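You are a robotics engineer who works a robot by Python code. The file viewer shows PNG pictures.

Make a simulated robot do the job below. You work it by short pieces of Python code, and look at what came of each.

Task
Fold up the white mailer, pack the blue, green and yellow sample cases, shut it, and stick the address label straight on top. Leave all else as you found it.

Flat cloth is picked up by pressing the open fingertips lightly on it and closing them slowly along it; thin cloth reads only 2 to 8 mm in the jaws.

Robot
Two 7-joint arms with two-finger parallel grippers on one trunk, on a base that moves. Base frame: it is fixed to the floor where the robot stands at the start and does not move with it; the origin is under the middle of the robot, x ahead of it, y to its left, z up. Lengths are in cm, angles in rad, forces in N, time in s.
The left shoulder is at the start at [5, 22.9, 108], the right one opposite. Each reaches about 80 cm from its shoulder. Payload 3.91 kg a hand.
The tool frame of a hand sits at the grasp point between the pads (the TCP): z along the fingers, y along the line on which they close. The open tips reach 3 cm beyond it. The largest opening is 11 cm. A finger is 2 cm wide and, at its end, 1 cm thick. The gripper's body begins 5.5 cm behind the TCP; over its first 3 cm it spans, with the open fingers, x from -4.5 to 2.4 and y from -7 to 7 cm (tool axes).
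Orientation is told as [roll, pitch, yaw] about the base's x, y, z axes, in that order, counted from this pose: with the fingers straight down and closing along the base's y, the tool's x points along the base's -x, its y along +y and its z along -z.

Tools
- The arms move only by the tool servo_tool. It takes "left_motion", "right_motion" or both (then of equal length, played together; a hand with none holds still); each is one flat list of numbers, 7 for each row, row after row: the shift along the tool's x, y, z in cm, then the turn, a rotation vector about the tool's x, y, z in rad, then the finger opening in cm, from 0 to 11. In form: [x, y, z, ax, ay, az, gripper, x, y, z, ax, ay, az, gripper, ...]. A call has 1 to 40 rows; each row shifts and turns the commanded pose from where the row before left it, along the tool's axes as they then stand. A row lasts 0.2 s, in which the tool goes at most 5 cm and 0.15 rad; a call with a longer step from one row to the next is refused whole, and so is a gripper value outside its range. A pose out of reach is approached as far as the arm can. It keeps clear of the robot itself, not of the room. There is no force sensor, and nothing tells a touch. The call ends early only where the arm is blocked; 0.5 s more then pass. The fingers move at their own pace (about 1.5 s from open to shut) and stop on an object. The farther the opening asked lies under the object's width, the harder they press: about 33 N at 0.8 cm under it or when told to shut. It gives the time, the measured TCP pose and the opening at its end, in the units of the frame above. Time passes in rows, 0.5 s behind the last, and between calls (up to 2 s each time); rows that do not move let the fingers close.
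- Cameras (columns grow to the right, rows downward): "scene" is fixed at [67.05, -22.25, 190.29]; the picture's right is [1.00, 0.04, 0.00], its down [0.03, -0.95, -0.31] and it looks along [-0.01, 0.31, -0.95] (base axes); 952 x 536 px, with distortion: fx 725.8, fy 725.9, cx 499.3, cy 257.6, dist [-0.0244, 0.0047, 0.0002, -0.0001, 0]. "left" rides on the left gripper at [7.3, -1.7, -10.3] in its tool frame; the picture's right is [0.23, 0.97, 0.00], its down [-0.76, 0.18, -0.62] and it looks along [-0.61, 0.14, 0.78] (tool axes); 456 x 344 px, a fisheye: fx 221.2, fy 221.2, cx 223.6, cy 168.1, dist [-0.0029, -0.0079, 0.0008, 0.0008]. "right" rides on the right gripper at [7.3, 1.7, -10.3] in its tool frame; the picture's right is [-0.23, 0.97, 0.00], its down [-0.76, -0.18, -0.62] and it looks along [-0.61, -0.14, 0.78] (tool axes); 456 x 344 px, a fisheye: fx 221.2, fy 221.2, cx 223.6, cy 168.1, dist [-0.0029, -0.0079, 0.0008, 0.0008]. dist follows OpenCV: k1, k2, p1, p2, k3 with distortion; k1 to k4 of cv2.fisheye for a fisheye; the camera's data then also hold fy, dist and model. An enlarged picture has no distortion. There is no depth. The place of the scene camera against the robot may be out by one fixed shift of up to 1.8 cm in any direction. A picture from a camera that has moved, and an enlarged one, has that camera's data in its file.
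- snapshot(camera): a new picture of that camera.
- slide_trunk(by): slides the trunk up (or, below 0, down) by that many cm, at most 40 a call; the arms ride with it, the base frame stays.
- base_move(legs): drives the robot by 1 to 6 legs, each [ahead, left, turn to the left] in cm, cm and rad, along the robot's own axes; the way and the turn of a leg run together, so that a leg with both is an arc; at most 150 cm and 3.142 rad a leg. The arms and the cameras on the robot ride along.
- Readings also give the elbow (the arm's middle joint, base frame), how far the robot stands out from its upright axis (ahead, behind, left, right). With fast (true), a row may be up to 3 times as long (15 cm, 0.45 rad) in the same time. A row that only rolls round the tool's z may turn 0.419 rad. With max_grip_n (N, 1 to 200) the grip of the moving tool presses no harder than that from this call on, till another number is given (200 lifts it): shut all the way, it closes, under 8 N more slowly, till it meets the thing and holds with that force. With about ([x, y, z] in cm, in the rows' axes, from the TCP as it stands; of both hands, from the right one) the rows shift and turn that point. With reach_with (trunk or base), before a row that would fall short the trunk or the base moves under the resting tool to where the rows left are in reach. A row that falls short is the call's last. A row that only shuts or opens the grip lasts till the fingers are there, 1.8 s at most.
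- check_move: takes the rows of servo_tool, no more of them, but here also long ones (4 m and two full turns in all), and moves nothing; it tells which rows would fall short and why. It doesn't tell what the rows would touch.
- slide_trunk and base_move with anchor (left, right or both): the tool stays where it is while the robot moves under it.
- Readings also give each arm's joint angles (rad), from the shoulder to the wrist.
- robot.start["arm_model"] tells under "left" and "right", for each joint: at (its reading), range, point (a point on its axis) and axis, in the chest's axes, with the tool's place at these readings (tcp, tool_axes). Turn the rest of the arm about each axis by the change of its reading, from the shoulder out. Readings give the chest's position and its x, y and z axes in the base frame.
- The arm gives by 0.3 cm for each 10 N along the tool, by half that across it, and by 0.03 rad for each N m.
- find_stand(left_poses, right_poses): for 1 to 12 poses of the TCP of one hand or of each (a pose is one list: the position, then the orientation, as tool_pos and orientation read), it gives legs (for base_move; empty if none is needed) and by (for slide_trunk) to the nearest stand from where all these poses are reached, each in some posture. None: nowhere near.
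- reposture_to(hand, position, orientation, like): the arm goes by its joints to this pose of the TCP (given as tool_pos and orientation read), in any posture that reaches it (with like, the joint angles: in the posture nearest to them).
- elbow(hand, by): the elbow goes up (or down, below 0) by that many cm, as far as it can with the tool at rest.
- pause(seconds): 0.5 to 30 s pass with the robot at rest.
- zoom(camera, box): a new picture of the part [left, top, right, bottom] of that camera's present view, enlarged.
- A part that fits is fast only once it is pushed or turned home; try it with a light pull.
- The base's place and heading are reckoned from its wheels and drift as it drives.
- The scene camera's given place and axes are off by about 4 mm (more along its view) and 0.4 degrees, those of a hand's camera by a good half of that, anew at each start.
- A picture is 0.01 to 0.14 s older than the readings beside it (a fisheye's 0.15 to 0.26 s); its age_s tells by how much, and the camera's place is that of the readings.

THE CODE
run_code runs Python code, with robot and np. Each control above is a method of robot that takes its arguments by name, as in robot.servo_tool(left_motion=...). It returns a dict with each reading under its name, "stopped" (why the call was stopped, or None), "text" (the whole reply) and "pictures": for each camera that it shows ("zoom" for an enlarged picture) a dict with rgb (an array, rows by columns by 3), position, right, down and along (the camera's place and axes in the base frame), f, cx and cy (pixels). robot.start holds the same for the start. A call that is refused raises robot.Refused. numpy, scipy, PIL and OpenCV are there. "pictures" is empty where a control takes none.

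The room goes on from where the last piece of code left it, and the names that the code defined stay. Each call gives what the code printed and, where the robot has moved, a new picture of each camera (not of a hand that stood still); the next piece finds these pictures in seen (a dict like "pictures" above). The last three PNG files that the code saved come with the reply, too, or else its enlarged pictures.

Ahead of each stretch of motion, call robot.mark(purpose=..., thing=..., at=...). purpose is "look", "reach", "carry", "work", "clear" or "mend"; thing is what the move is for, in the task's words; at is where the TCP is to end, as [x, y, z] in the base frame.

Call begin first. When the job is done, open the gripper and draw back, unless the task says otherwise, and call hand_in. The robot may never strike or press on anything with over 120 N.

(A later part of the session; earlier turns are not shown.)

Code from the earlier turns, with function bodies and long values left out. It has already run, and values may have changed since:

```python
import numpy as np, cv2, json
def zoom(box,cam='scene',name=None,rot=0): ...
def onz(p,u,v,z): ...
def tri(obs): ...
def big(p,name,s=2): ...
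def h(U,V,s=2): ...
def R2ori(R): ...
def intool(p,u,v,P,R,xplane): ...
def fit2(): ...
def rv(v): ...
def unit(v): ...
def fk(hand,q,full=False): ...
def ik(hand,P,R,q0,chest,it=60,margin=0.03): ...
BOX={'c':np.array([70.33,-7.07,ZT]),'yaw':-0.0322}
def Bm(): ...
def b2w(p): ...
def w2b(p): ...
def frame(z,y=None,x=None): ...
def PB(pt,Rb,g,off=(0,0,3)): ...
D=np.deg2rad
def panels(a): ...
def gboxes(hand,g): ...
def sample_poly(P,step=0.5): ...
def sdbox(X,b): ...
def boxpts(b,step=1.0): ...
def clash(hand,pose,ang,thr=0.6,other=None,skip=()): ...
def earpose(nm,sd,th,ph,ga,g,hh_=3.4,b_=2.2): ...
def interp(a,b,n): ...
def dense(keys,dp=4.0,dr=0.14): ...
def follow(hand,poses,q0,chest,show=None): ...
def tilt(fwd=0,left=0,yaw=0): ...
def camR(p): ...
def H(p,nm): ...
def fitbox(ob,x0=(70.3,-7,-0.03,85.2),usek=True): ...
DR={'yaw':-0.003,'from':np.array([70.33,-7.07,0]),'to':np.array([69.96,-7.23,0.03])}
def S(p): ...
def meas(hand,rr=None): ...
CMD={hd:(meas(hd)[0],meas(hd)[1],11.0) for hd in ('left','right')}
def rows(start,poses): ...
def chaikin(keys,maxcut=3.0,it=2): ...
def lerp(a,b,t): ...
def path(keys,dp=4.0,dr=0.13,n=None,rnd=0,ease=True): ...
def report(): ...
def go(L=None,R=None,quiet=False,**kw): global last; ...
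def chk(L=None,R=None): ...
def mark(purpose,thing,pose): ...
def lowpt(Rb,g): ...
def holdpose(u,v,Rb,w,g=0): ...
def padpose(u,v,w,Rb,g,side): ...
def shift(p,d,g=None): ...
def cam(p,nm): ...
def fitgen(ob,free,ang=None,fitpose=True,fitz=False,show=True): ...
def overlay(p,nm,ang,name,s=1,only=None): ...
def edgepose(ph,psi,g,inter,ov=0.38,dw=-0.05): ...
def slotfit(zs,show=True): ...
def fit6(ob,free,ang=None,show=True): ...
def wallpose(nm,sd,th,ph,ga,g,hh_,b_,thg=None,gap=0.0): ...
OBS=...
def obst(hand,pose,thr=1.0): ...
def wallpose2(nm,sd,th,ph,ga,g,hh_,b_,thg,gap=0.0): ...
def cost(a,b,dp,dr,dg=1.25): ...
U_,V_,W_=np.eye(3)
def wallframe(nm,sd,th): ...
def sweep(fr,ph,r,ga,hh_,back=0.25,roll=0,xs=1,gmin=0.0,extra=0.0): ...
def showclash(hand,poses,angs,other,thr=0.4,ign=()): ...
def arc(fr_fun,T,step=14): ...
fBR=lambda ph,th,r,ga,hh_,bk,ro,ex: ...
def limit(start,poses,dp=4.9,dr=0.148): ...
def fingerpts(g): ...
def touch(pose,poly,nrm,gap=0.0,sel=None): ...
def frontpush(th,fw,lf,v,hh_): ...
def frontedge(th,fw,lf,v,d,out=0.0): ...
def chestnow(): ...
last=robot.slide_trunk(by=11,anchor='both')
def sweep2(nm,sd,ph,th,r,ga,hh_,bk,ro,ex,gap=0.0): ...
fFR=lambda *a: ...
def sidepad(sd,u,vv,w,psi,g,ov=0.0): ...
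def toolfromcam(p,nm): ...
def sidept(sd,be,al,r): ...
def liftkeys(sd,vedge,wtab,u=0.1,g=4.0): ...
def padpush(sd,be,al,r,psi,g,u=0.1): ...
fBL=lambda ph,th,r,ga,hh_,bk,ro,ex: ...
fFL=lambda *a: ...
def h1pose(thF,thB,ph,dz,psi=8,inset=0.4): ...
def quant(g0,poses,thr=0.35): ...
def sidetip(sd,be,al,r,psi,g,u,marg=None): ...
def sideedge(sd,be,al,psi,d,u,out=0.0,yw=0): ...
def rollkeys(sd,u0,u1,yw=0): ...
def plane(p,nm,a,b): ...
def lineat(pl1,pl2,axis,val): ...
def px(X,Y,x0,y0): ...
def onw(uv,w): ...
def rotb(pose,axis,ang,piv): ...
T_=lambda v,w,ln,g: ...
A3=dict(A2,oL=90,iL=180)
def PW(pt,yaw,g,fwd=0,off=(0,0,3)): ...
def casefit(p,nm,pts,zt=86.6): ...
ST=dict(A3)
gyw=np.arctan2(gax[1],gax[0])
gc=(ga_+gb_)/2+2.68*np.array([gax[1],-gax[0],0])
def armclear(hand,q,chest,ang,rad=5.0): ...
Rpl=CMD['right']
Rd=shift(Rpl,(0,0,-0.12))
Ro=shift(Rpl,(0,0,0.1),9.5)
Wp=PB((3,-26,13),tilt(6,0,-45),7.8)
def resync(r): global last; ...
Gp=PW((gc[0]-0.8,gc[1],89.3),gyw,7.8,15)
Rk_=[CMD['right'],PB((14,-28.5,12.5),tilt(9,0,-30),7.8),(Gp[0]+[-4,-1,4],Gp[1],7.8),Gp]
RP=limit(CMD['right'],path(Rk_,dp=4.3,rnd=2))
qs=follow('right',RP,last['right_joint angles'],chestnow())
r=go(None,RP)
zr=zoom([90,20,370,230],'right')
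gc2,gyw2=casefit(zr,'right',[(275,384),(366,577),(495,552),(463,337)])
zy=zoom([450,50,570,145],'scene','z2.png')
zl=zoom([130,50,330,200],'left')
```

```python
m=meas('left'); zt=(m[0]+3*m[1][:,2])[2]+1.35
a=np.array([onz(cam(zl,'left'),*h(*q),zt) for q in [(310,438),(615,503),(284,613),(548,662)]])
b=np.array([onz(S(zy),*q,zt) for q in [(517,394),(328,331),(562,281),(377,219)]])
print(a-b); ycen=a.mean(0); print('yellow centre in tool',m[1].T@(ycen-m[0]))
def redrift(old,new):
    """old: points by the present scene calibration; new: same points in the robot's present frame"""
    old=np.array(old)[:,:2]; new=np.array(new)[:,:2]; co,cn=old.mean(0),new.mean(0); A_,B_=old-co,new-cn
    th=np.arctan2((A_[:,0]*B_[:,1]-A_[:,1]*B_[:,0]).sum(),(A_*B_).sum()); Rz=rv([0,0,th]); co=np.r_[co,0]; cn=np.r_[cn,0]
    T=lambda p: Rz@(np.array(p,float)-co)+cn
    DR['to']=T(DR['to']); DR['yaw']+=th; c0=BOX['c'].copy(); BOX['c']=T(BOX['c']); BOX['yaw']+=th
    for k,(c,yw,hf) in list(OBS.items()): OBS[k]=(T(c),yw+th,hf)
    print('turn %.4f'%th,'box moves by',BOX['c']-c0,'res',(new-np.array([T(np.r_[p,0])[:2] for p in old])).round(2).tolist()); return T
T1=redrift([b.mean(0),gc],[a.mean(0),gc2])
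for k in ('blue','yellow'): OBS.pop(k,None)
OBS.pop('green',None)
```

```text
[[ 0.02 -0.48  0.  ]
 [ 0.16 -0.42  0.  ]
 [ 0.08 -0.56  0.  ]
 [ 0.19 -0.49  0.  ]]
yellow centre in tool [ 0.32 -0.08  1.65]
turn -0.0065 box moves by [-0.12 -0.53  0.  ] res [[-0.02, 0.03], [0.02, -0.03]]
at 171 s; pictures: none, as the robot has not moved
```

```python
zb_=zoom([470,400,570,470],'scene','z3.png')
mk=(zb_['rgb'][:,:,2].astype(int)-zb_['rgb'][:,:,0]>60); ys,xs=np.nonzero(mk); Pb=np.array([w2b(onz(S(zb_),x,y,86.8)) for x,y in zip(xs[::40],ys[::40])]); print('blue',Pb.min(0),Pb.max(0))
gd=np.array([np.cos(gyw2),np.sin(gyw2),0]); gp=gc2-2.0*gd
Gg=PW((gp[0]-0.1,gp[1],85.58),gyw2,7.8,15)
Rp=path([CMD['right'],Gg],dp=2.0)+[Gg[:2]+(4.8,)]*3
mark('reach','green sample case',Gg)
r=go(None,Rp)
g_=4.8; vg=0.45
Gpl=PB((-1.4,vg,3.0),tilt(15,0,0),g_)
Rk_=[Gg[:2]+(g_,),(Gg[0]+[-1.5,0,4],Gg[1],g_),PB((16,-27,11),tilt(15,0,-10),g_),PB((-0.5,-24,12),tilt(15,0,-6),g_),PB((-2.2,-2,11.5),tilt(15,0,0),g_),PB((-1.8,vg,7),tilt(15,0,0),g_),Gpl]
RP=limit(Rk_[0],path(Rk_,dp=4.5,rnd=2))
qs=follow('right',RP,last['right_joint angles'],chestnow()); print(qs[:,7].max(),qs[-1])
for r_ in RP: print(w2b(r_[0]+3*r_[1][:,2]),clash('right',r_[:2]+(5.4,),A3,thr=1.5))
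chk(None,RP)
```

```text
blue [-3.53 -8.95  1.7 ] [ 4.91 -3.44  1.7 ]
left tip(box) [ 2.05 38.52 12.56] err(box) [-0.03 -0.01  0.02] rot err [0. 0. 0.] g 8.44 q [ 1.62  1.03 -1.62  1.76 -1.55  1.57 -1.52]
right tip(box) [ 34.41 -22.02   0.47] err(box) [ 0.12  0.06 -0.01] rot err [-3. -3.  0.] g 5.47 q [ 1.24  0.68 -1.34  1.   -1.99  1.26 -2.32]
t 173.2 stopped None chest [33.57, -14.41, 118.89]
0.323538445943977 [ 1.55  0.39 -1.91  2.22 -2.03  1.44 -0.99  0.  ]
[ 33.33 -22.01   2.89] []
[ 30.07 -22.77   5.45] []
[ 26.23 -23.92   7.03] []
[ 22.36 -25.08   8.53] []
[ 18.45 -26.16   9.98] []
[ 14.3  -26.52  10.99] []
[ 10.03 -25.91  11.36] []
[  5.78 -25.14  11.62] []
[  1.62 -24.03  11.86] []
[ -0.64 -20.65  11.92] []
[ -1.09 -16.36  11.83] []
[ -1.42 -12.05  11.73] []
[-1.76 -7.73 11.63] []
[-2.05 -3.44 11.26] []
[-1.93 -0.38  8.47] []
[-1.59  0.45  4.94] []
[-1.4   0.45  3.  ] []
right 17 right hand would fall short: row 9, 10 (row 9: joint 4 at its end (1 is at the shoulder); short by 1.6 cm and 0.0 rad; another posture of the arm reaches the last pose; with reach_with the robot looks for a place from which the rows are in reach)
at 173 s; pictures: scene, right, z3.png
```

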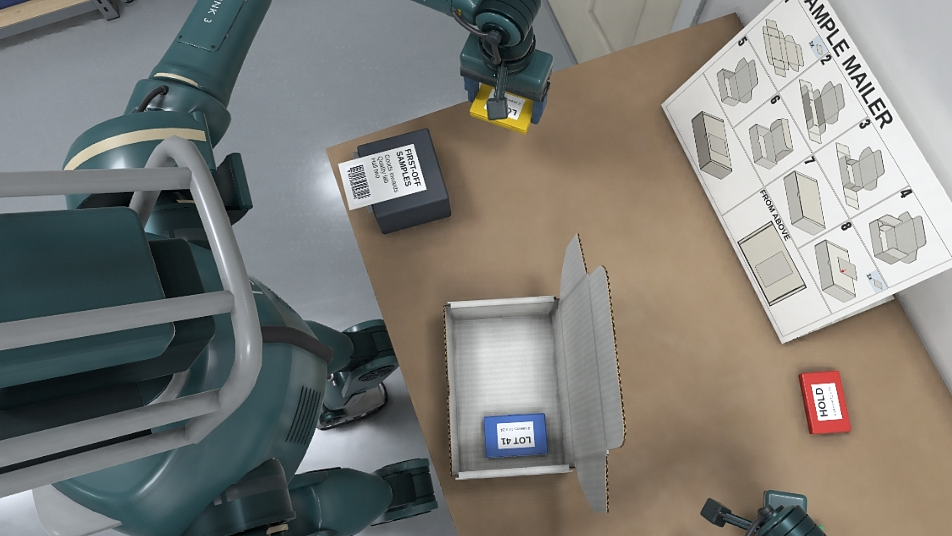

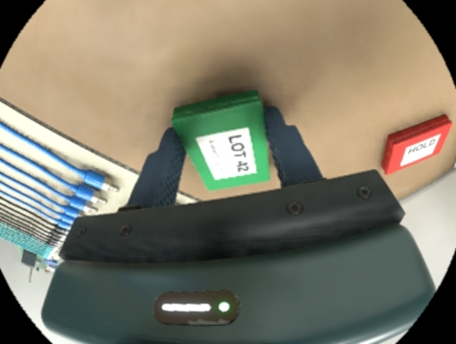

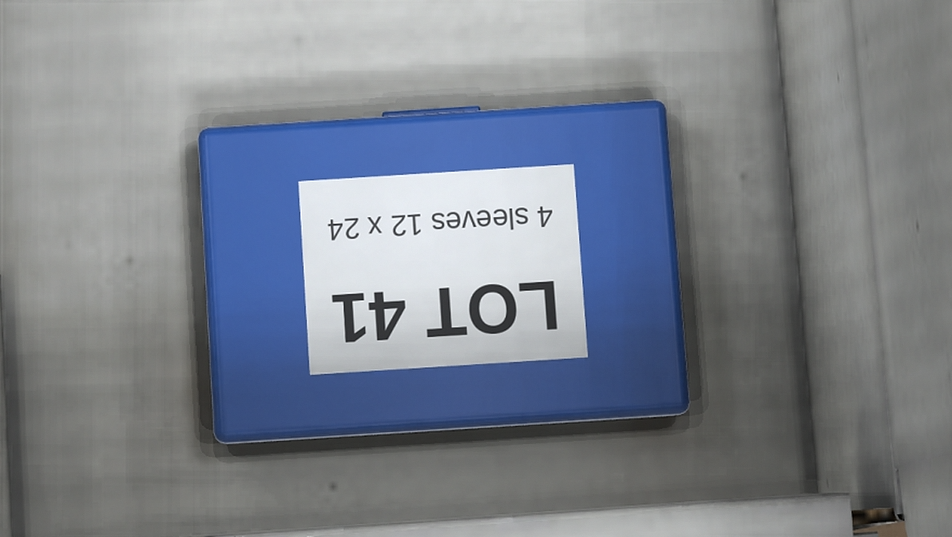

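```python
def lidframe(lam,Bw=None):
    Bw=ST['B'] if Bw is None else Bw; t=D(180-lam)
    return np.array([7.43+7.08*np.cos(D(Bw)),0,0.1+7.08*np.sin(D(Bw))]),np.array([np.cos(t),0,np.sin(t)]),np.array([-np.sin(t),0,np.cos(t)])
def flapgrip(sd,lam,ph,g,ga=10,a=9.5,b=4.6,back=0,dn=0,Bw=None):
    O,h2,n2=lidframe(lam,Bw); sv=-1 if sd=='R' else 1; p=D(ph)
    e2=sv*V_*np.cos(p)+n2*np.sin(p); m_=-sv*V_*np.sin(p)+n2*np.cos(p)
    z=-(np.cos(D(ga))*h2+np.sin(D(ga))*e2); x=-(e2*np.cos(D(ga))-h2*np.sin(D(ga)))
    return PB(O+sv*10.52*V_+a*h2+b*e2-back*z+dn*m_,frame(z,x=x),g)
def tuckgrip(sd,lam,tau,g,d=3.6,pen=1.8,de=0,back=0,dn=0,Bw=None):
    O,h2,n2=lidframe(lam,Bw); sv=-1 if sd=='R' else 1; t=D(tau)
    h3=h2*np.cos(t)+n2*np.sin(t); n3=-h2*np.sin(t)+n2*np.cos(t)
    z=-sv*V_*np.cos(D(de))+h3*np.sin(D(de)); x=-h3*np.cos(D(de))-sv*V_*np.sin(D(de))
    return PB(O+14.43*h2+d*h3+sv*(10-pen)*V_-back*z+dn*n3,frame(z,x=x),g)
def LA(lam,ph=0,tau=0,Bw=None):
    Bw=ST['B'] if Bw is None else Bw
    return dict(ST,B=Bw,lid=180-lam-Bw,fR=ph,fL=ph,tuck=tau)
def seqs(ga=10,lam1=50):
    Fs={sd:[flapgrip(sd,99.5,0,3,ga,back=5)]+[flapgrip(sd,99.5-ph*0.07,ph,0,ga) for ph in (0,25,50,75,97)]+[flapgrip(sd,l,97,0,ga) for l in (80,70,60,lam1)] for sd in 'LR'}
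    Ts={sd:[tuckgrip(sd,lam1,0,3,back=5)]+[tuckgrip(sd,l,t,0) for l,t in [(lam1,0),(46,25),(42,50),(37,75),(31,97),(24,97),(18,95)]] for sd in 'LR'}
    return Fs,Ts
Fs,Ts=seqs()
qR=[1.19,0.43,-1.46,1.69,-1.92,1.56,-0.43]; qL=[1.517,0.689,-1.691,1.969,-1.653,1.299,-0.183]
for st in [(26,-13,0.1,119),(21,-13.5,0.1,119),(21,-13.5,0.1,127),(17,-14,0.1,119),(17,-14,0.1,125)]:
    ch=(np.array([st[0],st[1],st[3]]),st[2]); print(st)
    for hd,sd,q0 in (('right','R',qR),('left','L',qL)):
        ps=dense(Fs[sd],4,0.2); qs=follow(hd,ps,q0,ch); print(' ',hd,'flap err %.3f'%qs[:,7].max(),qs[0,:7].round(2),qs[-1,:7].round(2))
        ps=dense([Fs[sd][-1]]+Ts[sd],4,0.2); qs=follow(hd,ps,qs[-1,:7],ch); print(' ',hd,'tuck err %.3f'%qs[:,7].max(),qs[:,7].argmax(),len(qs),qs[-15,:7].round(2),qs[-1,:7].round(2))
```

```text
(26, -13, 0.1, 119)
  right flap err 0.000 [ 1.56  0.56 -1.34  1.26 -1.4   1.79 -0.79] [ 1.71  0.52 -2.07  2.45 -2.6   1.63  2.22]
  right tuck err 0.000 0 27 [ 1.03  1.17 -1.36  1.97 -0.11  0.78  0.6 ] [ 0.36  0.99 -0.9   1.8  -0.44  0.9  -1.68]
  left flap err 0.000 [ 1.72  0.52 -1.61  1.23 -1.22  1.65 -0.84] [ 1.73  0.46 -2.07  2.42 -2.58  1.61  2.23]
  left tuck err 0.000 0 27 [ 1.01  1.12 -1.33  1.95 -0.16  0.77  0.65] [ 0.35  0.92 -0.85  1.79 -0.54  0.92 -1.61]
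(21, -13.5, 0.1, 119)
  right flap err 0.000 [ 1.59  0.39 -1.35  0.91 -1.46  1.81 -0.99] [ 1.69  0.57 -2.02  2.3  -2.6   1.5   2.07]
  right tuck err 0.000 0 27 [ 1.03  1.04 -1.28  1.77 -0.19  0.86  0.7 ] [ 0.42  0.84 -0.8   1.62 -0.57  1.02 -1.55]
  left flap err 0.000 [ 1.7   0.34 -1.62  0.86 -1.24  1.71 -1.03] [ 1.71  0.52 -2.02  2.27 -2.58  1.48  2.08]
  left tuck err 0.000 0 27 [ 1.02  0.99 -1.26  1.75 -0.23  0.86  0.73] [ 0.42  0.78 -0.78  1.6  -0.63  1.03 -1.51]
(21, -13.5, 0.1, 127)
  right flap err 0.001 [ 1.45  0.41 -1.35  0.94 -1.53  1.69 -1.01] [ 1.49  0.53 -2.11  2.18 -2.83  1.46  2.13]
  right tuck err 0.000 0 27 [ 0.86  0.96 -1.27  1.62 -0.21  0.93  0.54] [ 0.36  0.69 -0.8   1.36 -0.62  1.14 -1.71]
  left flap err 0.000 [ 1.57  0.36 -1.63  0.89 -1.3   1.58 -1.04] [ 1.48  0.49 -2.08  2.15 -2.82  1.46  2.12]
  left tuck err 0.000 0 27 [ 0.86  0.91 -1.25  1.61 -0.25  0.93  0.57] [ 0.38  0.65 -0.79  1.34 -0.67  1.15 -1.68]
(17, -14, 0.1, 119)
  right flap err 0.000 [ 1.63  0.15 -1.35  0.4  -1.54  1.83 -1.25] [ 1.68  0.57 -1.98  2.16 -2.58  1.4   1.98]
  right tuck err 0.000 0 27 [ 1.04  0.93 -1.23  1.59 -0.24  0.94  0.76] [ 0.5   0.73 -0.76  1.46 -0.64  1.11 -1.49]
  left flap err 0.001 [ 1.68  0.01 -1.63  0.16 -1.3   1.8  -1.38] [ 1.69  0.53 -1.99  2.14 -2.57  1.38  1.98]
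  left tuck err 0.000 0 27 [ 1.04  0.89 -1.22  1.57 -0.27  0.95  0.78] [ 0.51  0.68 -0.76  1.43 -0.68  1.12 -1.47]
(17, -14, 0.1, 125)
  right flap err 0.000 [ 1.53  0.19 -1.35  0.48 -1.56  1.73 -1.24] [ 1.51  0.56 -2.01  2.09 -2.76  1.38  2.01]
  right tuck err 0.000 0 27 [ 0.92  0.87 -1.23  1.49 -0.26  0.99  0.64] [ 0.47  0.63 -0.78  1.26 -0.66  1.19 -1.64]
  left flap err 0.000 [ 1.59  0.09 -1.62  0.34 -1.31  1.69 -1.31] [ 1.52  0.51 -2.02  2.06 -2.74  1.36  2.02]
  left tuck err 0.000 0 27 [ 0.93  0.83 -1.22  1.47 -0.28  1.    0.66] [ 0.49  0.6  -0.78  1.24 -0.69  1.21 -1.62]
at 173 s; pictures: none, as the robot has not moved
```

```python
def labgrip(P0,yaw,pitch,side,g,back=0):
    z=np.array([np.cos(yaw)*np.cos(D(pitch)),np.sin(yaw)*np.cos(D(pitch)),-np.sin(D(pitch))]); x=side*np.array([-np.sin(yaw),np.cos(yaw),0]); R=frame(z,x=x)
    return (np.array(P0)-(3+back)*z,R,g)
ld=np.array([np.cos(0.325),np.sin(0.325),0]); ltip=np.array([44.4,18.3,92.55])+2.2*ld
def asrow(p): return [float(x) for x in np.r_[p[0],R2ori(p[1])]]
for side in (1,-1):
    ps=[labgrip(ltip,0.325,5,side,2,back=4),labgrip(ltip,0.325,5,side,0),labgrip(b2w(np.array([-3.5,0,9.5])),BOX['yaw'],15,side,0),labgrip(b2w(np.array([-3.5,0,9.0])),BOX['yaw'],15,side,0,back=4)]
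    print(side,robot.find_stand(left_poses=[asrow(p) for p in ps])['text'])
    for st in [(21,-13.5,0.1,119),(21,-13.5,0.1,128),(14,-18,0.1,119),(14,-18,0.1,128),(8,-22,0.1,119),(10,-22,0.3,119)]:
        ch=(np.array([st[0],st[1],st[3]]),st[2]); out=[]
        for p in ps:
            best=None
            for q0 in ([1.5,0.7,-1.7,2,-1.6,1.3,-0.2],[0.3,1.0,-0.8,2,0,0.8,0],[0,1,-0.5,2,1,-1,0],[0.5,1.5,-1,2,2,1,0],[0,0.6,0,2.2,0,-0.5,1.5]):
                q,e,pt=ik('left',p[0],p[1],q0,ch,it=120)
                if best is None or e<best[1]-1e-3: best=(q,e,pt)
            out.append('%.2f'%best[1])
        print('  ',st,out,best[0].round(2))
```

```text
1 legs: [[-15.0, 0.0, 0.0]]
by: 0.0
   (21, -13.5, 0.1, 119) ['0.00', '0.00', '0.00', '0.00'] [-0.01  0.06 -1.04  2.14 -1.03 -1.27 -0.66]
   (21, -13.5, 0.1, 128) ['0.00', '0.00', '0.00', '0.00'] [-0.32 -0.07 -0.78  1.91 -1.31 -0.8  -0.5 ]
   (14, -18, 0.1, 119) ['0.00', '0.00', '0.00', '0.00'] [ 0.25  0.22 -0.97  2.08 -0.75 -1.28 -0.58]
   (14, -18, 0.1, 128) ['0.00', '0.00', '0.00', '0.00'] [-0.05  0.07 -0.75  1.85 -1.01 -0.86 -0.52]
   (8, -22, 0.1, 119) ['0.00', '0.00', '0.00', '0.00'] [ 0.44  0.34 -0.95  1.97 -0.55 -1.21 -0.48]
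   (10, -22, 0.3, 119) ['0.00', '0.00', '0.00', '0.00'] [ 0.58  0.23 -1.16  1.88 -0.5  -1.19 -0.44]
-1 legs: [[-15.0, 0.0, 0.0]]
by: 0.0
   (21, -13.5, 0.1, 119) ['0.00', '0.00', '0.00', '0.00'] [ 1.66 -0.18 -2.32  2.14 -2.74  1.98  0.97]
   (21, -13.5, 0.1, 128) ['0.00', '0.00', '0.00', '0.00'] [ 1.45 -0.27 -2.52  1.91 -2.83  1.92  1.07]
   (14, -18, 0.1, 119) ['0.00', '0.00', '0.00', '0.00'] [ 1.77 -0.03 -2.43  2.08 -2.83  1.72  0.96]
   (14, -18, 0.1, 128) ['0.00', '0.00', '0.00', '0.00'] [-0.33 -0.37 -0.37  1.85 -1.01 -0.4   2.15]
   (8, -22, 0.1, 119) ['0.00', '0.00', '0.00', '0.00'] [-0.06 -0.37 -0.3   1.97 -0.59 -0.69  1.74]
   (10, -22, 0.3, 119) ['0.00', '0.00', '0.00', '0.00'] [-0.04 -0.37 -0.49  1.88 -0.58 -0.69  1.76]
at 173 s; pictures: scene
```

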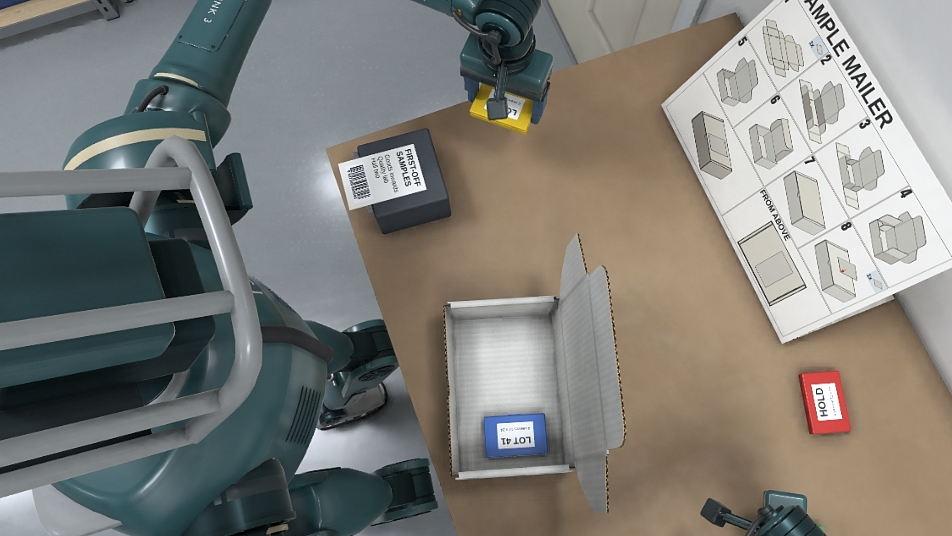

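```python
ps=[labgrip(ltip,0.325,5,1,2,back=4),labgrip(ltip,0.325,5,1,0),labgrip(b2w(np.array([-3.5,0,9.5])),BOX['yaw'],15,1,0),labgrip(b2w(np.array([-3.5,0,9.0])),BOX['yaw'],15,1,0,back=4)]
r_=robot.find_stand(left_poses=[asrow(p) for p in ps+[Fs['L'][0],Fs['L'][1],Fs['L'][5],Fs['L'][-1]]],right_poses=[asrow(p) for p in [Fs['R'][0],Fs['R'][1],Fs['R'][5],Fs['R'][-1],Ts['R'][0],Ts['R'][-1]]])
print(r_['text'])
def legto(x,y,hd):
    x0,y0,h0=last['robot x, y, heading']; th=hd-h0; d=rv([0,0,-(h0+th/2)])@np.array([x-x0,y-y0,0]); k=1 if abs(th)<1e-4 else (th/2)/np.sin(th/2)
    return [float(d[0]*k),float(d[1]*k),float(th)]
def after(legs):
    x,y,hd=last['robot x, y, heading']
    for a,l,t in legs:
        k=1 if abs(t)<1e-4 else np.sin(t/2)/(t/2); d=rv([0,0,hd+t/2])@np.array([a,l,0])*k; x+=d[0]; y+=d[1]; hd+=t
    return x,y,hd
print(after(r_['legs']) if r_.get('legs') else None)
```

```text
legs: [[-7.5, 7.5, 0.0], [0.0, 0.0, -0.262]]
by: 0.0
(np.float64(24.03654137034492), np.float64(-9.952242604968358), 0.07400000000000001)
at 173 s; pictures: scene
```

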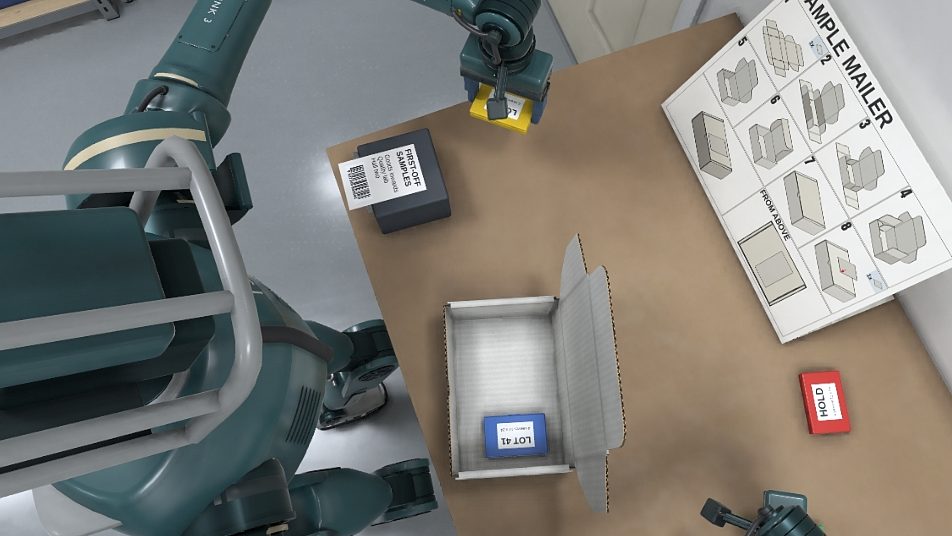

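```python
Wg=PB((11.5,-26,11.2),tilt(15,0,-9),g_)
RP=limit(CMD['right'],path([CMD['right'],(Gg[0]+[-1.5,0,4],Gg[1],g_),PB((20,-25.5,10),tilt(15,0,-11),g_),Wg],dp=4.5,rnd=2))
print([clash('right',r_[:2]+(5.4,),A3,thr=2.0) for r_ in RP])
mark('carry','green sample case',Gpl)
r=go(None,RP)
leg=legto(20.5,-14,0.08); print(leg)
r=robot.base_move(legs=[leg],anchor='right'); resync(r); report()
zy=zoom([420,110,600,230],'scene','z2.png')
zr=zoom([130,30,456,230],'right'); big(zr,'z1.png',2)
```

```text
[[], [], [], [], [], [], [], []]
left tip(box) [ 2.04 38.52 12.57] err(box) [-0.04 -0.01  0.03] rot err [0. 0. 0.] g 8.44 q [ 1.62  1.03 -1.62  1.76 -1.55  1.57 -1.52]
right tip(box) [ 11.62 -26.02  11.49] err(box) [ 0.11 -0.03  0.28] rot err [ 3. -5. -7.] g 5.47 q [ 1.22  1.42 -1.23  2.21 -1.85  1.46 -1.94]
t 175.2 stopped None chest [33.55, -14.41, 118.89]
[-12.726939198954941, 3.259954049320606, -0.256]
base [20.5, -13.91, 0.083] stopped None t 178.6
left tip(box) [-2.1  29.56 12.52] err(box) [0. 0. 0.] rot err [0. 0. 0.] g 8.44 q [ 1.62  1.03 -1.62  1.76 -1.55  1.56 -1.52]
right tip(box) [ 11.8  -25.7   11.44] err(box) [0. 0. 0.] rot err [0. 0. 0.] g 5.47 q [ 1.36  0.7  -1.28  1.37 -1.91  1.48 -2.36]
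t 178.6 stopped None chest [20.44, -14.18, 119.11]
at 179 s; pictures: scene, right, left, z2.png, z1.png
```

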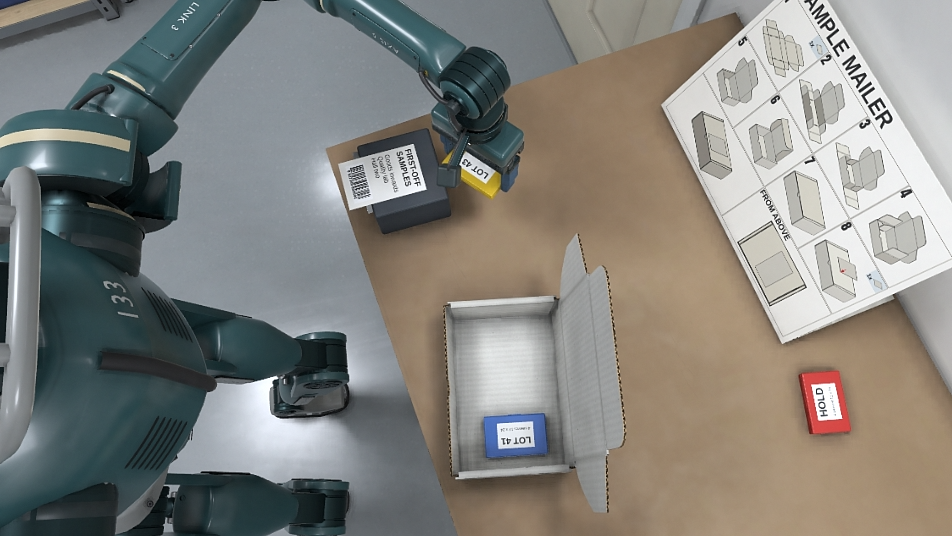

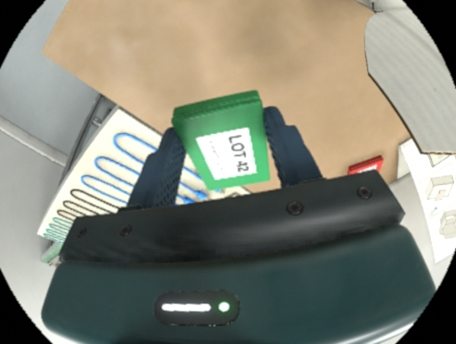

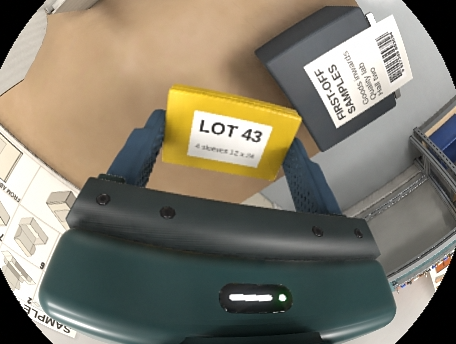

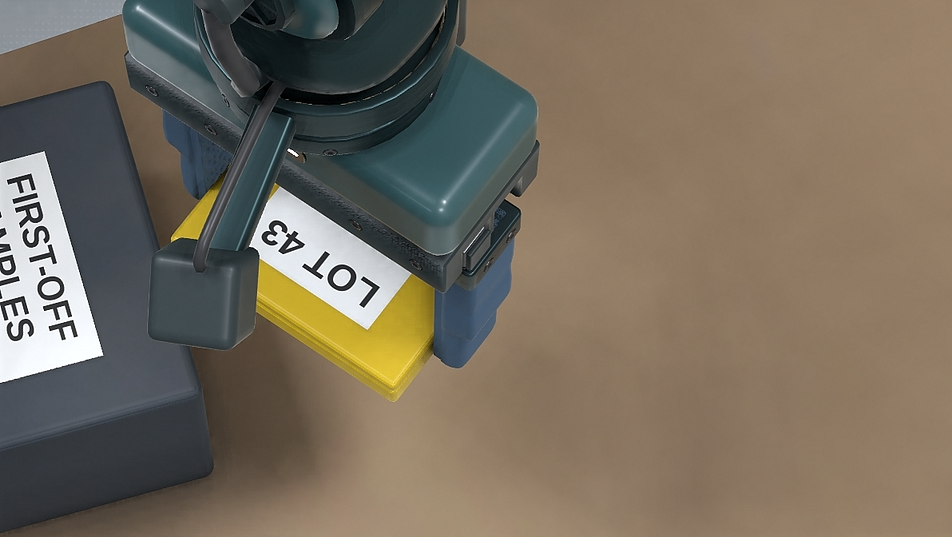

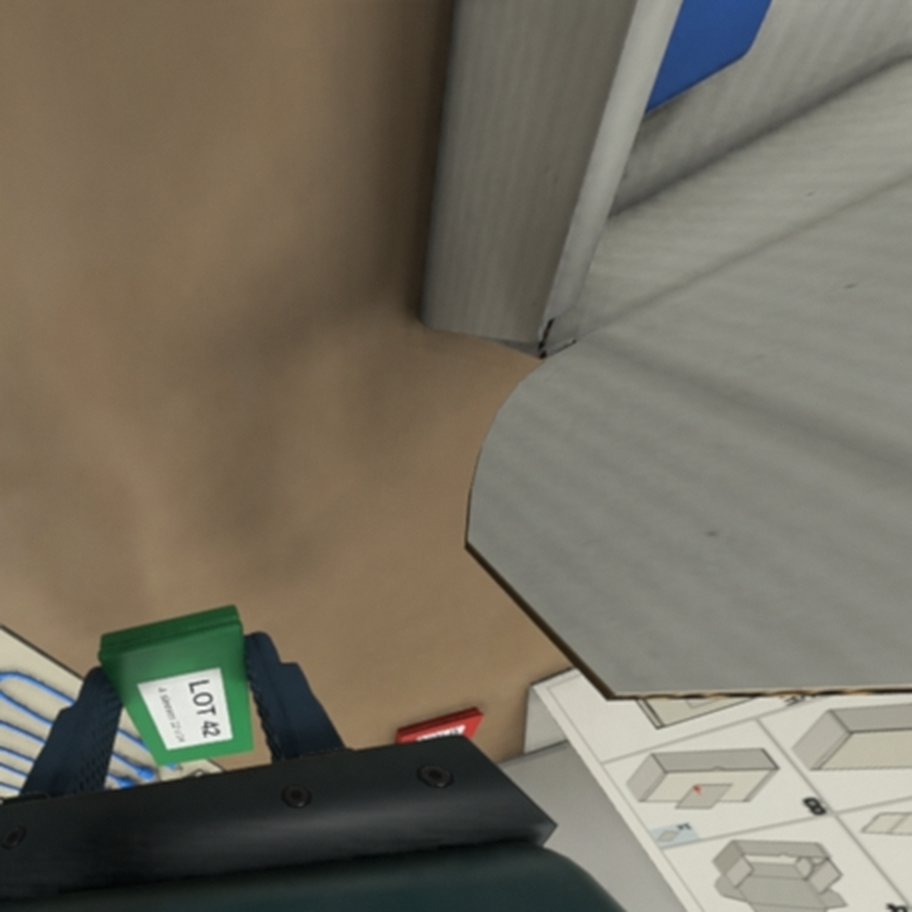

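```python
ob=[('right',zr,h(608,697),('fR',7)),('right',zr,h(466,546),('fR',6)),('right',zr,h(423,323),('oR',1)),('right',zr,h(542,357),('B',3))]
cR,ywR,_=fitgen(ob,[],ST); print('R cam vs model',cR-BOX['c'],ywR-BOX['yaw'])
mL0=m; yt=mL0[1].T@(a[0]-mL0[0]); m=meas('left'); ynew=m[0]+m[1]@yt; yold=onz(S(zy),368,329,ynew[2]); print('yellow',ynew-yold)
zl=zoom([250,0,440,160],'left'); big(zl,'z1.png',2)
zs=zoom([320,115,470,245],'scene','z2.png')
```

```text
c [68.62 -9.56 85.1 ] yaw 0.1141 {} res [0.06 0.04 0.06 0.06]
R cam vs model [-0.1  -0.03 -0.  ] 0.026068162053884875
yellow [-0.07  0.2   0.  ]
at 179 s; pictures: z1.png, z2.png
```

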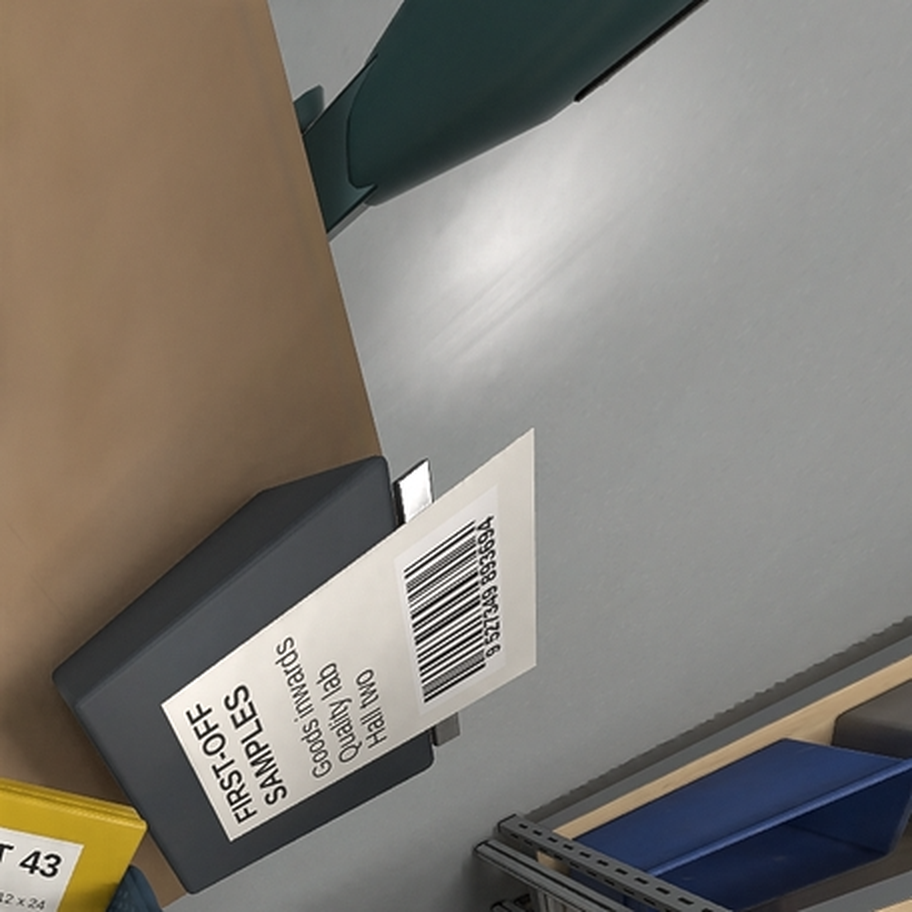

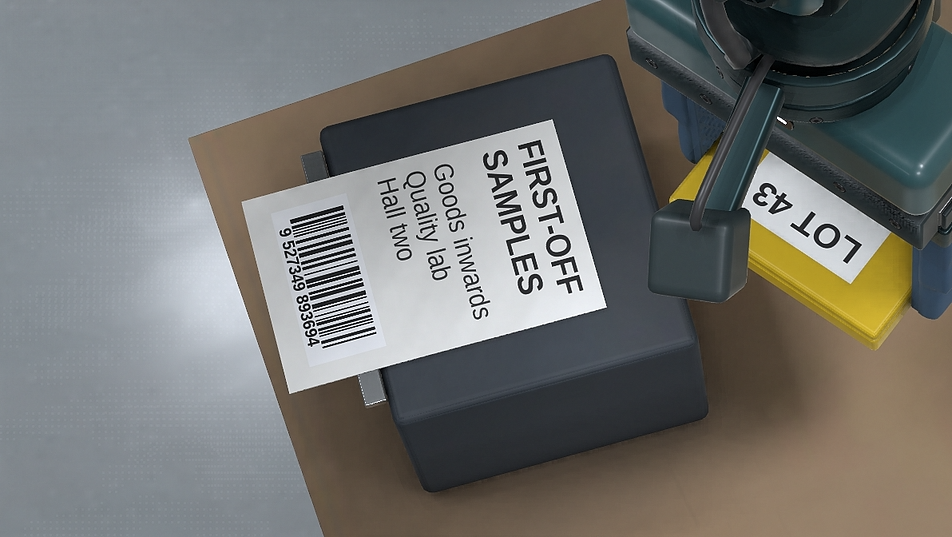

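```python
T2=redrift([yold,b2w(np.array([9,-14,0]))],[ynew,cR+rv([0,0,ywR])@np.array([9,-14,0])])
LABC=[]
for nm,a_,b_ in [('near right',(533,428),(289,393)),('near left',(536,666),(242,201)),('far left',(231,841),(553,120)),('far right',(161,703),(606,307)),('bar R out',(429,459),(366,406)),('bar L out',(459,738),(302,154)),('bar R in',(394,481),(386,401))]:
    X,res=tri([(cam(zl,'left'),)+h(*a_),(S(zs),)+b_]); print(nm,X,np.round(res,2),onz(S(zs),*b_,92.55),onz(cam(zl,'left'),*h(*a_),92.55)); LABC.append(X)
```

```text
turn 0.0073 box moves by [ 0.13  0.2  -0.  ] res [[-0.01, 0.03], [0.01, -0.03]]
near right [45.27 15.01 91.73] [0.04 0.04] [45.48 14.65 92.55] [45.94 14.94 92.55]
near left [42.94 22.32 91.86] [0.11 0.11] [43.12 21.88 92.55] [43.58 22.08 92.55]
far left [53.94 25.86 91.99] [0.16 0.16] [53.92 25.43 92.55] [54.24 25.6  92.55]
far right [56.07 19.03 90.63] [0.04 0.04] [56.27 18.25 92.55] [56.62 18.37 92.55]
bar R out [47.99 14.63 91.72] [0.06 0.06] [48.19 14.25 92.55] [48.55 14.58 92.55]
bar L out [44.93 24.29 91.86] [0.16 0.16] [45.07 23.79 92.55] [45.51 24.04 92.55]
bar R in [48.66 14.88 91.43] [0.01 0.01] [48.87 14.46 92.55] [49.41 14.73 92.55]
at 179 s; pictures: none, as the robot has not moved
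```

```python
vg=0.7
Gpl=PB((-1.45,vg,3.0),tilt(15,0,0),g_)
Rk_=[CMD['right'],PB((0.5,-24,12),tilt(15,0,-6),g_),PB((-2.2,-2,11.5),tilt(15,0,0),g_),PB((-1.8,vg,7),tilt(15,0,0),g_),Gpl]
RP=limit(Rk_[0],path(Rk_,dp=4.5,rnd=2))
print([clash('right',r_[:2]+(5.4,),A3,thr=1.5) for r_ in RP],[w2b(r_[0]+3*r_[1][:,2]).round(1).tolist() for r_ in RP]); chk(None,RP)
mark('carry','green sample case',Gpl)
r=go(None,RP)
zr=zoom([90,20,370,230],'right'); big(zr,'z1.png',2)
```

```text
[[], [], [], [], [], [], [], [], [], [], []] [[9.0, -25.5, 11.6], [5.0, -24.8, 11.8], [1.3, -23.1, 11.9], [-0.1, -19.3, 11.9], [-0.6, -15.2, 11.8], [-1.1, -11.1, 11.7], [-1.6, -7.0, 11.6], [-2.0, -2.9, 11.1], [-1.9, -0.1, 8.2], [-1.6, 0.7, 4.9], [-1.5, 0.7, 3.0]]
right 11 every row is in reach
left tip(box) [-2.06 29.39 12.53] err(box) [-0.02  0.    0.01] rot err [0. 0. 0.] g 8.44 q [ 1.62  1.03 -1.62  1.76 -1.55  1.56 -1.52]
right tip(box) [-1.49  0.7   3.05] err(box) [-0.03 -0.    0.05] rot err [ 1.  3. -0.] g 5.47 q [ 1.25  0.23 -1.5   1.62 -2.14  1.53 -1.76]
t 181.1 stopped None chest [20.41, -14.18, 119.11]
at 181 s; pictures: scene, right, z1.png
```

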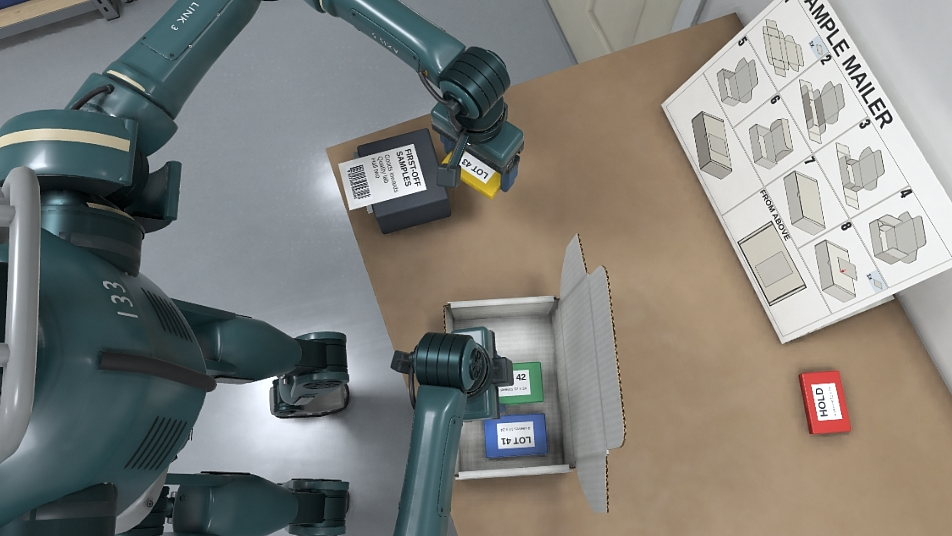

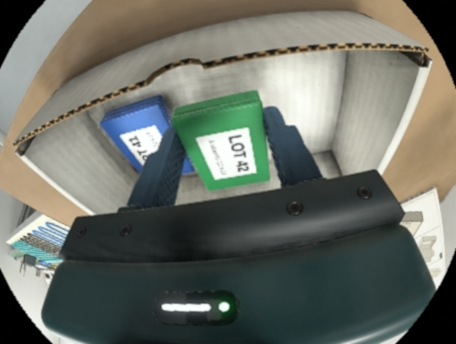

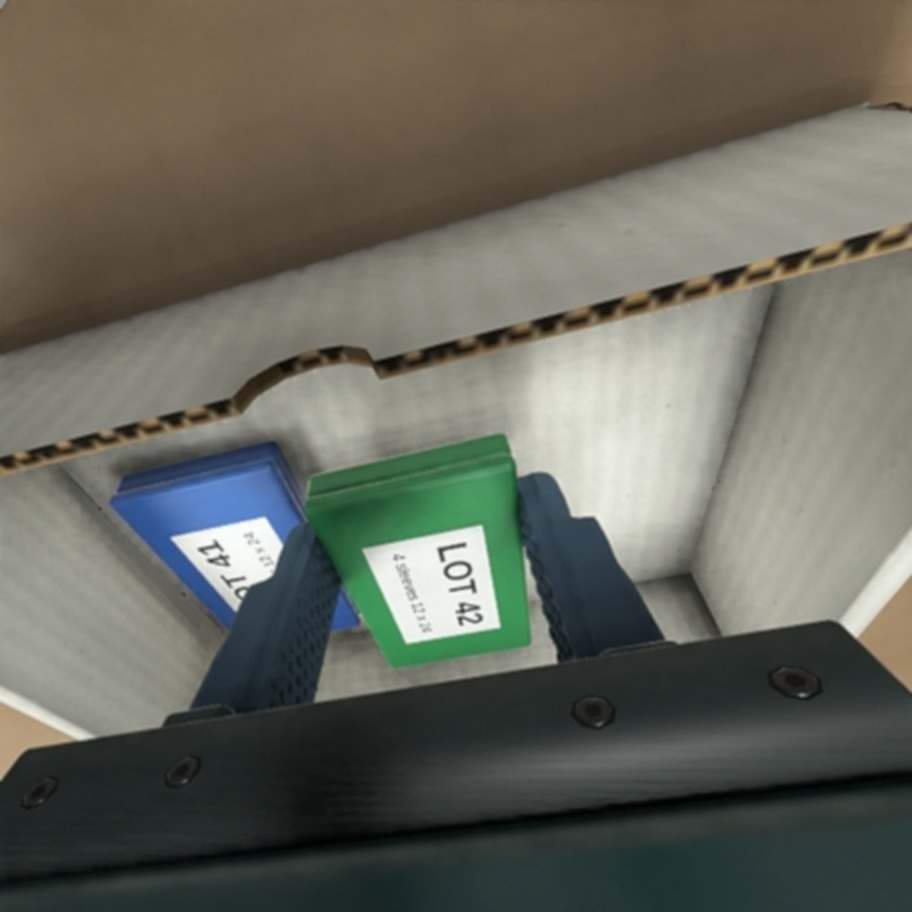

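```python
print([w2b(onz(cam(zr,'right'),*h(*q),86.8)) for q in [(272,458),(358,626),(110,497)]])
Gd=PB((-1.45,vg,0.55),tilt(15,0,0),g_); Go=Gd[:2]+(6.15,)
Rf=flapgrip('R',99.5,0,3.0,back=5)
Rk_=[Go,PB((-1.9,vg,5),tilt(15,0,0),6.15),PB((-2,-0.5,11),tilt(13,0,-8),6),PB((0,-12,17),tilt(5,-5,-50),4.5),PB((5,-17,22.5),tilt(-5,-9,-82),3),Rf]
RP=[lerp(CMD['right'],Gd,0.55),lerp(CMD['right'],Gd,0.9),Gd,Go,Go]+limit(Go,path(Rk_,dp=4.0,dr=0.14,rnd=2))
Ypl=PB((0.55,6.65,2.8),tilt(0,0,90),7.8)
Lk=[CMD['left'],PB((-0.5,18,12.3),tilt(0,0,80),7.8),PB((0.2,7.2,11.5),tilt(0,0,90),7.8),PB((0.55,6.65,6),tilt(0,0,90),7.8),Ypl]
LP=limit(CMD['left'],path(Lk,dp=3.6,rnd=2)); LP=[CMD['left']]*(len(RP)-len(LP))+LP
print(len(RP))
for l_,r_ in zip(LP,RP): print(w2b(l_[0]+3*l_[1][:,2]),clash('left',l_[:2]+(8.44,),A3,thr=0.9,other=r_),w2b(r_[0]+3*r_[1][:,2]),clash('right',r_,A3,thr=1.0,skip=('base',)))
chk(LP,RP)
```

```text
[array([-3.96, -3.41,  1.7 ]), array([ 4.42, -3.74,  1.7 ]), array([-3.97, -8.62,  1.7 ])]
20
[-2.04 29.38 12.52] [] [-1.45  0.7   1.65] []
[-2.04 29.38 12.52] [] [-1.45  0.7   0.8 ] [('tip+', 'table', 0.64), ('tip-', 'table', 0.64)]
[-2.04 29.38 12.52] [] [-1.45  0.7   0.55] [('tip+', 'table', 0.39), ('tip-', 'table', 0.39)]
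[-2.04 29.38 12.52] [] [-1.45  0.7   0.55] [('tip+', 'table', 0.39), ('tip-', 'table', 0.39)]
[-2.04 29.38 12.52] [] [-1.45  0.7   0.55] [('tip+', 'table', 0.39), ('tip-', 'table', 0.39)]
[-2.04 29.38 12.52] [] [-1.68  0.7   2.87] []
[-2.04 29.38 12.52] [] [-1.92  0.33  6.72] []
[-2.04 29.38 12.52] [] [-1.9  -0.82 10.22] []
[-2.04 29.38 12.52] [] [-1.61 -2.76 11.97] []
[-1.83 27.82 12.49] [] [-1.28 -4.79 13.21] []
[-1.48 25.22 12.44] [] [-0.92 -6.85 14.28] []
[-1.12 22.61 12.39] [] [-0.54 -8.88 15.36] []
[-0.77 19.77 12.31] [] [ -0.03 -10.77  16.47] []
[-0.44 16.62 12.17] [] [  0.71 -12.39  17.64] []
[-0.2  13.38 11.96] [] [  1.7  -13.72  18.86] []
[ 0.01 10.16 11.61] [] [  2.82 -14.87  20.1 ] []
[ 0.27  7.4  10.16] [] [  4.13 -15.89  21.24] []
[0.47 6.77 7.03] [] [  5.98 -16.56  21.99] []
[0.55 6.65 4.26] [] [  8.7  -16.3   21.72] []
[0.55 6.65 2.8 ] [] [ 10.32 -15.99  21.39] []
left 20 every row is in reach
right 20 every row is in reach
at 181 s; pictures: scene
```

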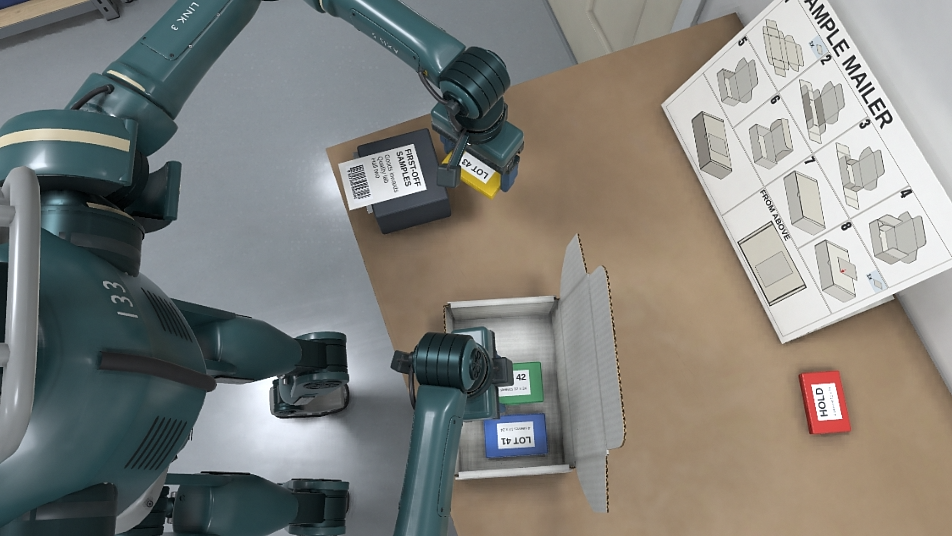

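```python
mark('carry','green sample case',Gd)
r=go(None,RP[:3],quiet=True)
mark('carry','yellow sample case (left hand); right hand on to the lid flap of the white mailer',Ypl)
r=go(LP[3:],RP[3:])
zl=zoom([90,20,370,230],'left'); big(zl,'z1.png',2)
zr=zoom([90,20,370,230],'right'); big(zr,'z2.png',2)
```

```text
left tip(box) [0.33 6.64 2.82] err(box) [-0.23 -0.01  0.02] rot err [ 2. -4. -5.] g 8.44 q [ 1.43  0.39 -1.68  1.48 -1.69  1.4  -0.46]
right tip(box) [ 10.25 -15.92  21.38] err(box) [-0.07  0.06 -0.01] rot err [ 3. -1.  1.] g 3.03 q [ 1.61  0.28 -1.28  0.73 -1.53  1.87 -1.07]
t 186.6 stopped None chest [20.36, -14.21, 119.45]
at 187 s; pictures: scene, right, left, z1.png, z2.png
```

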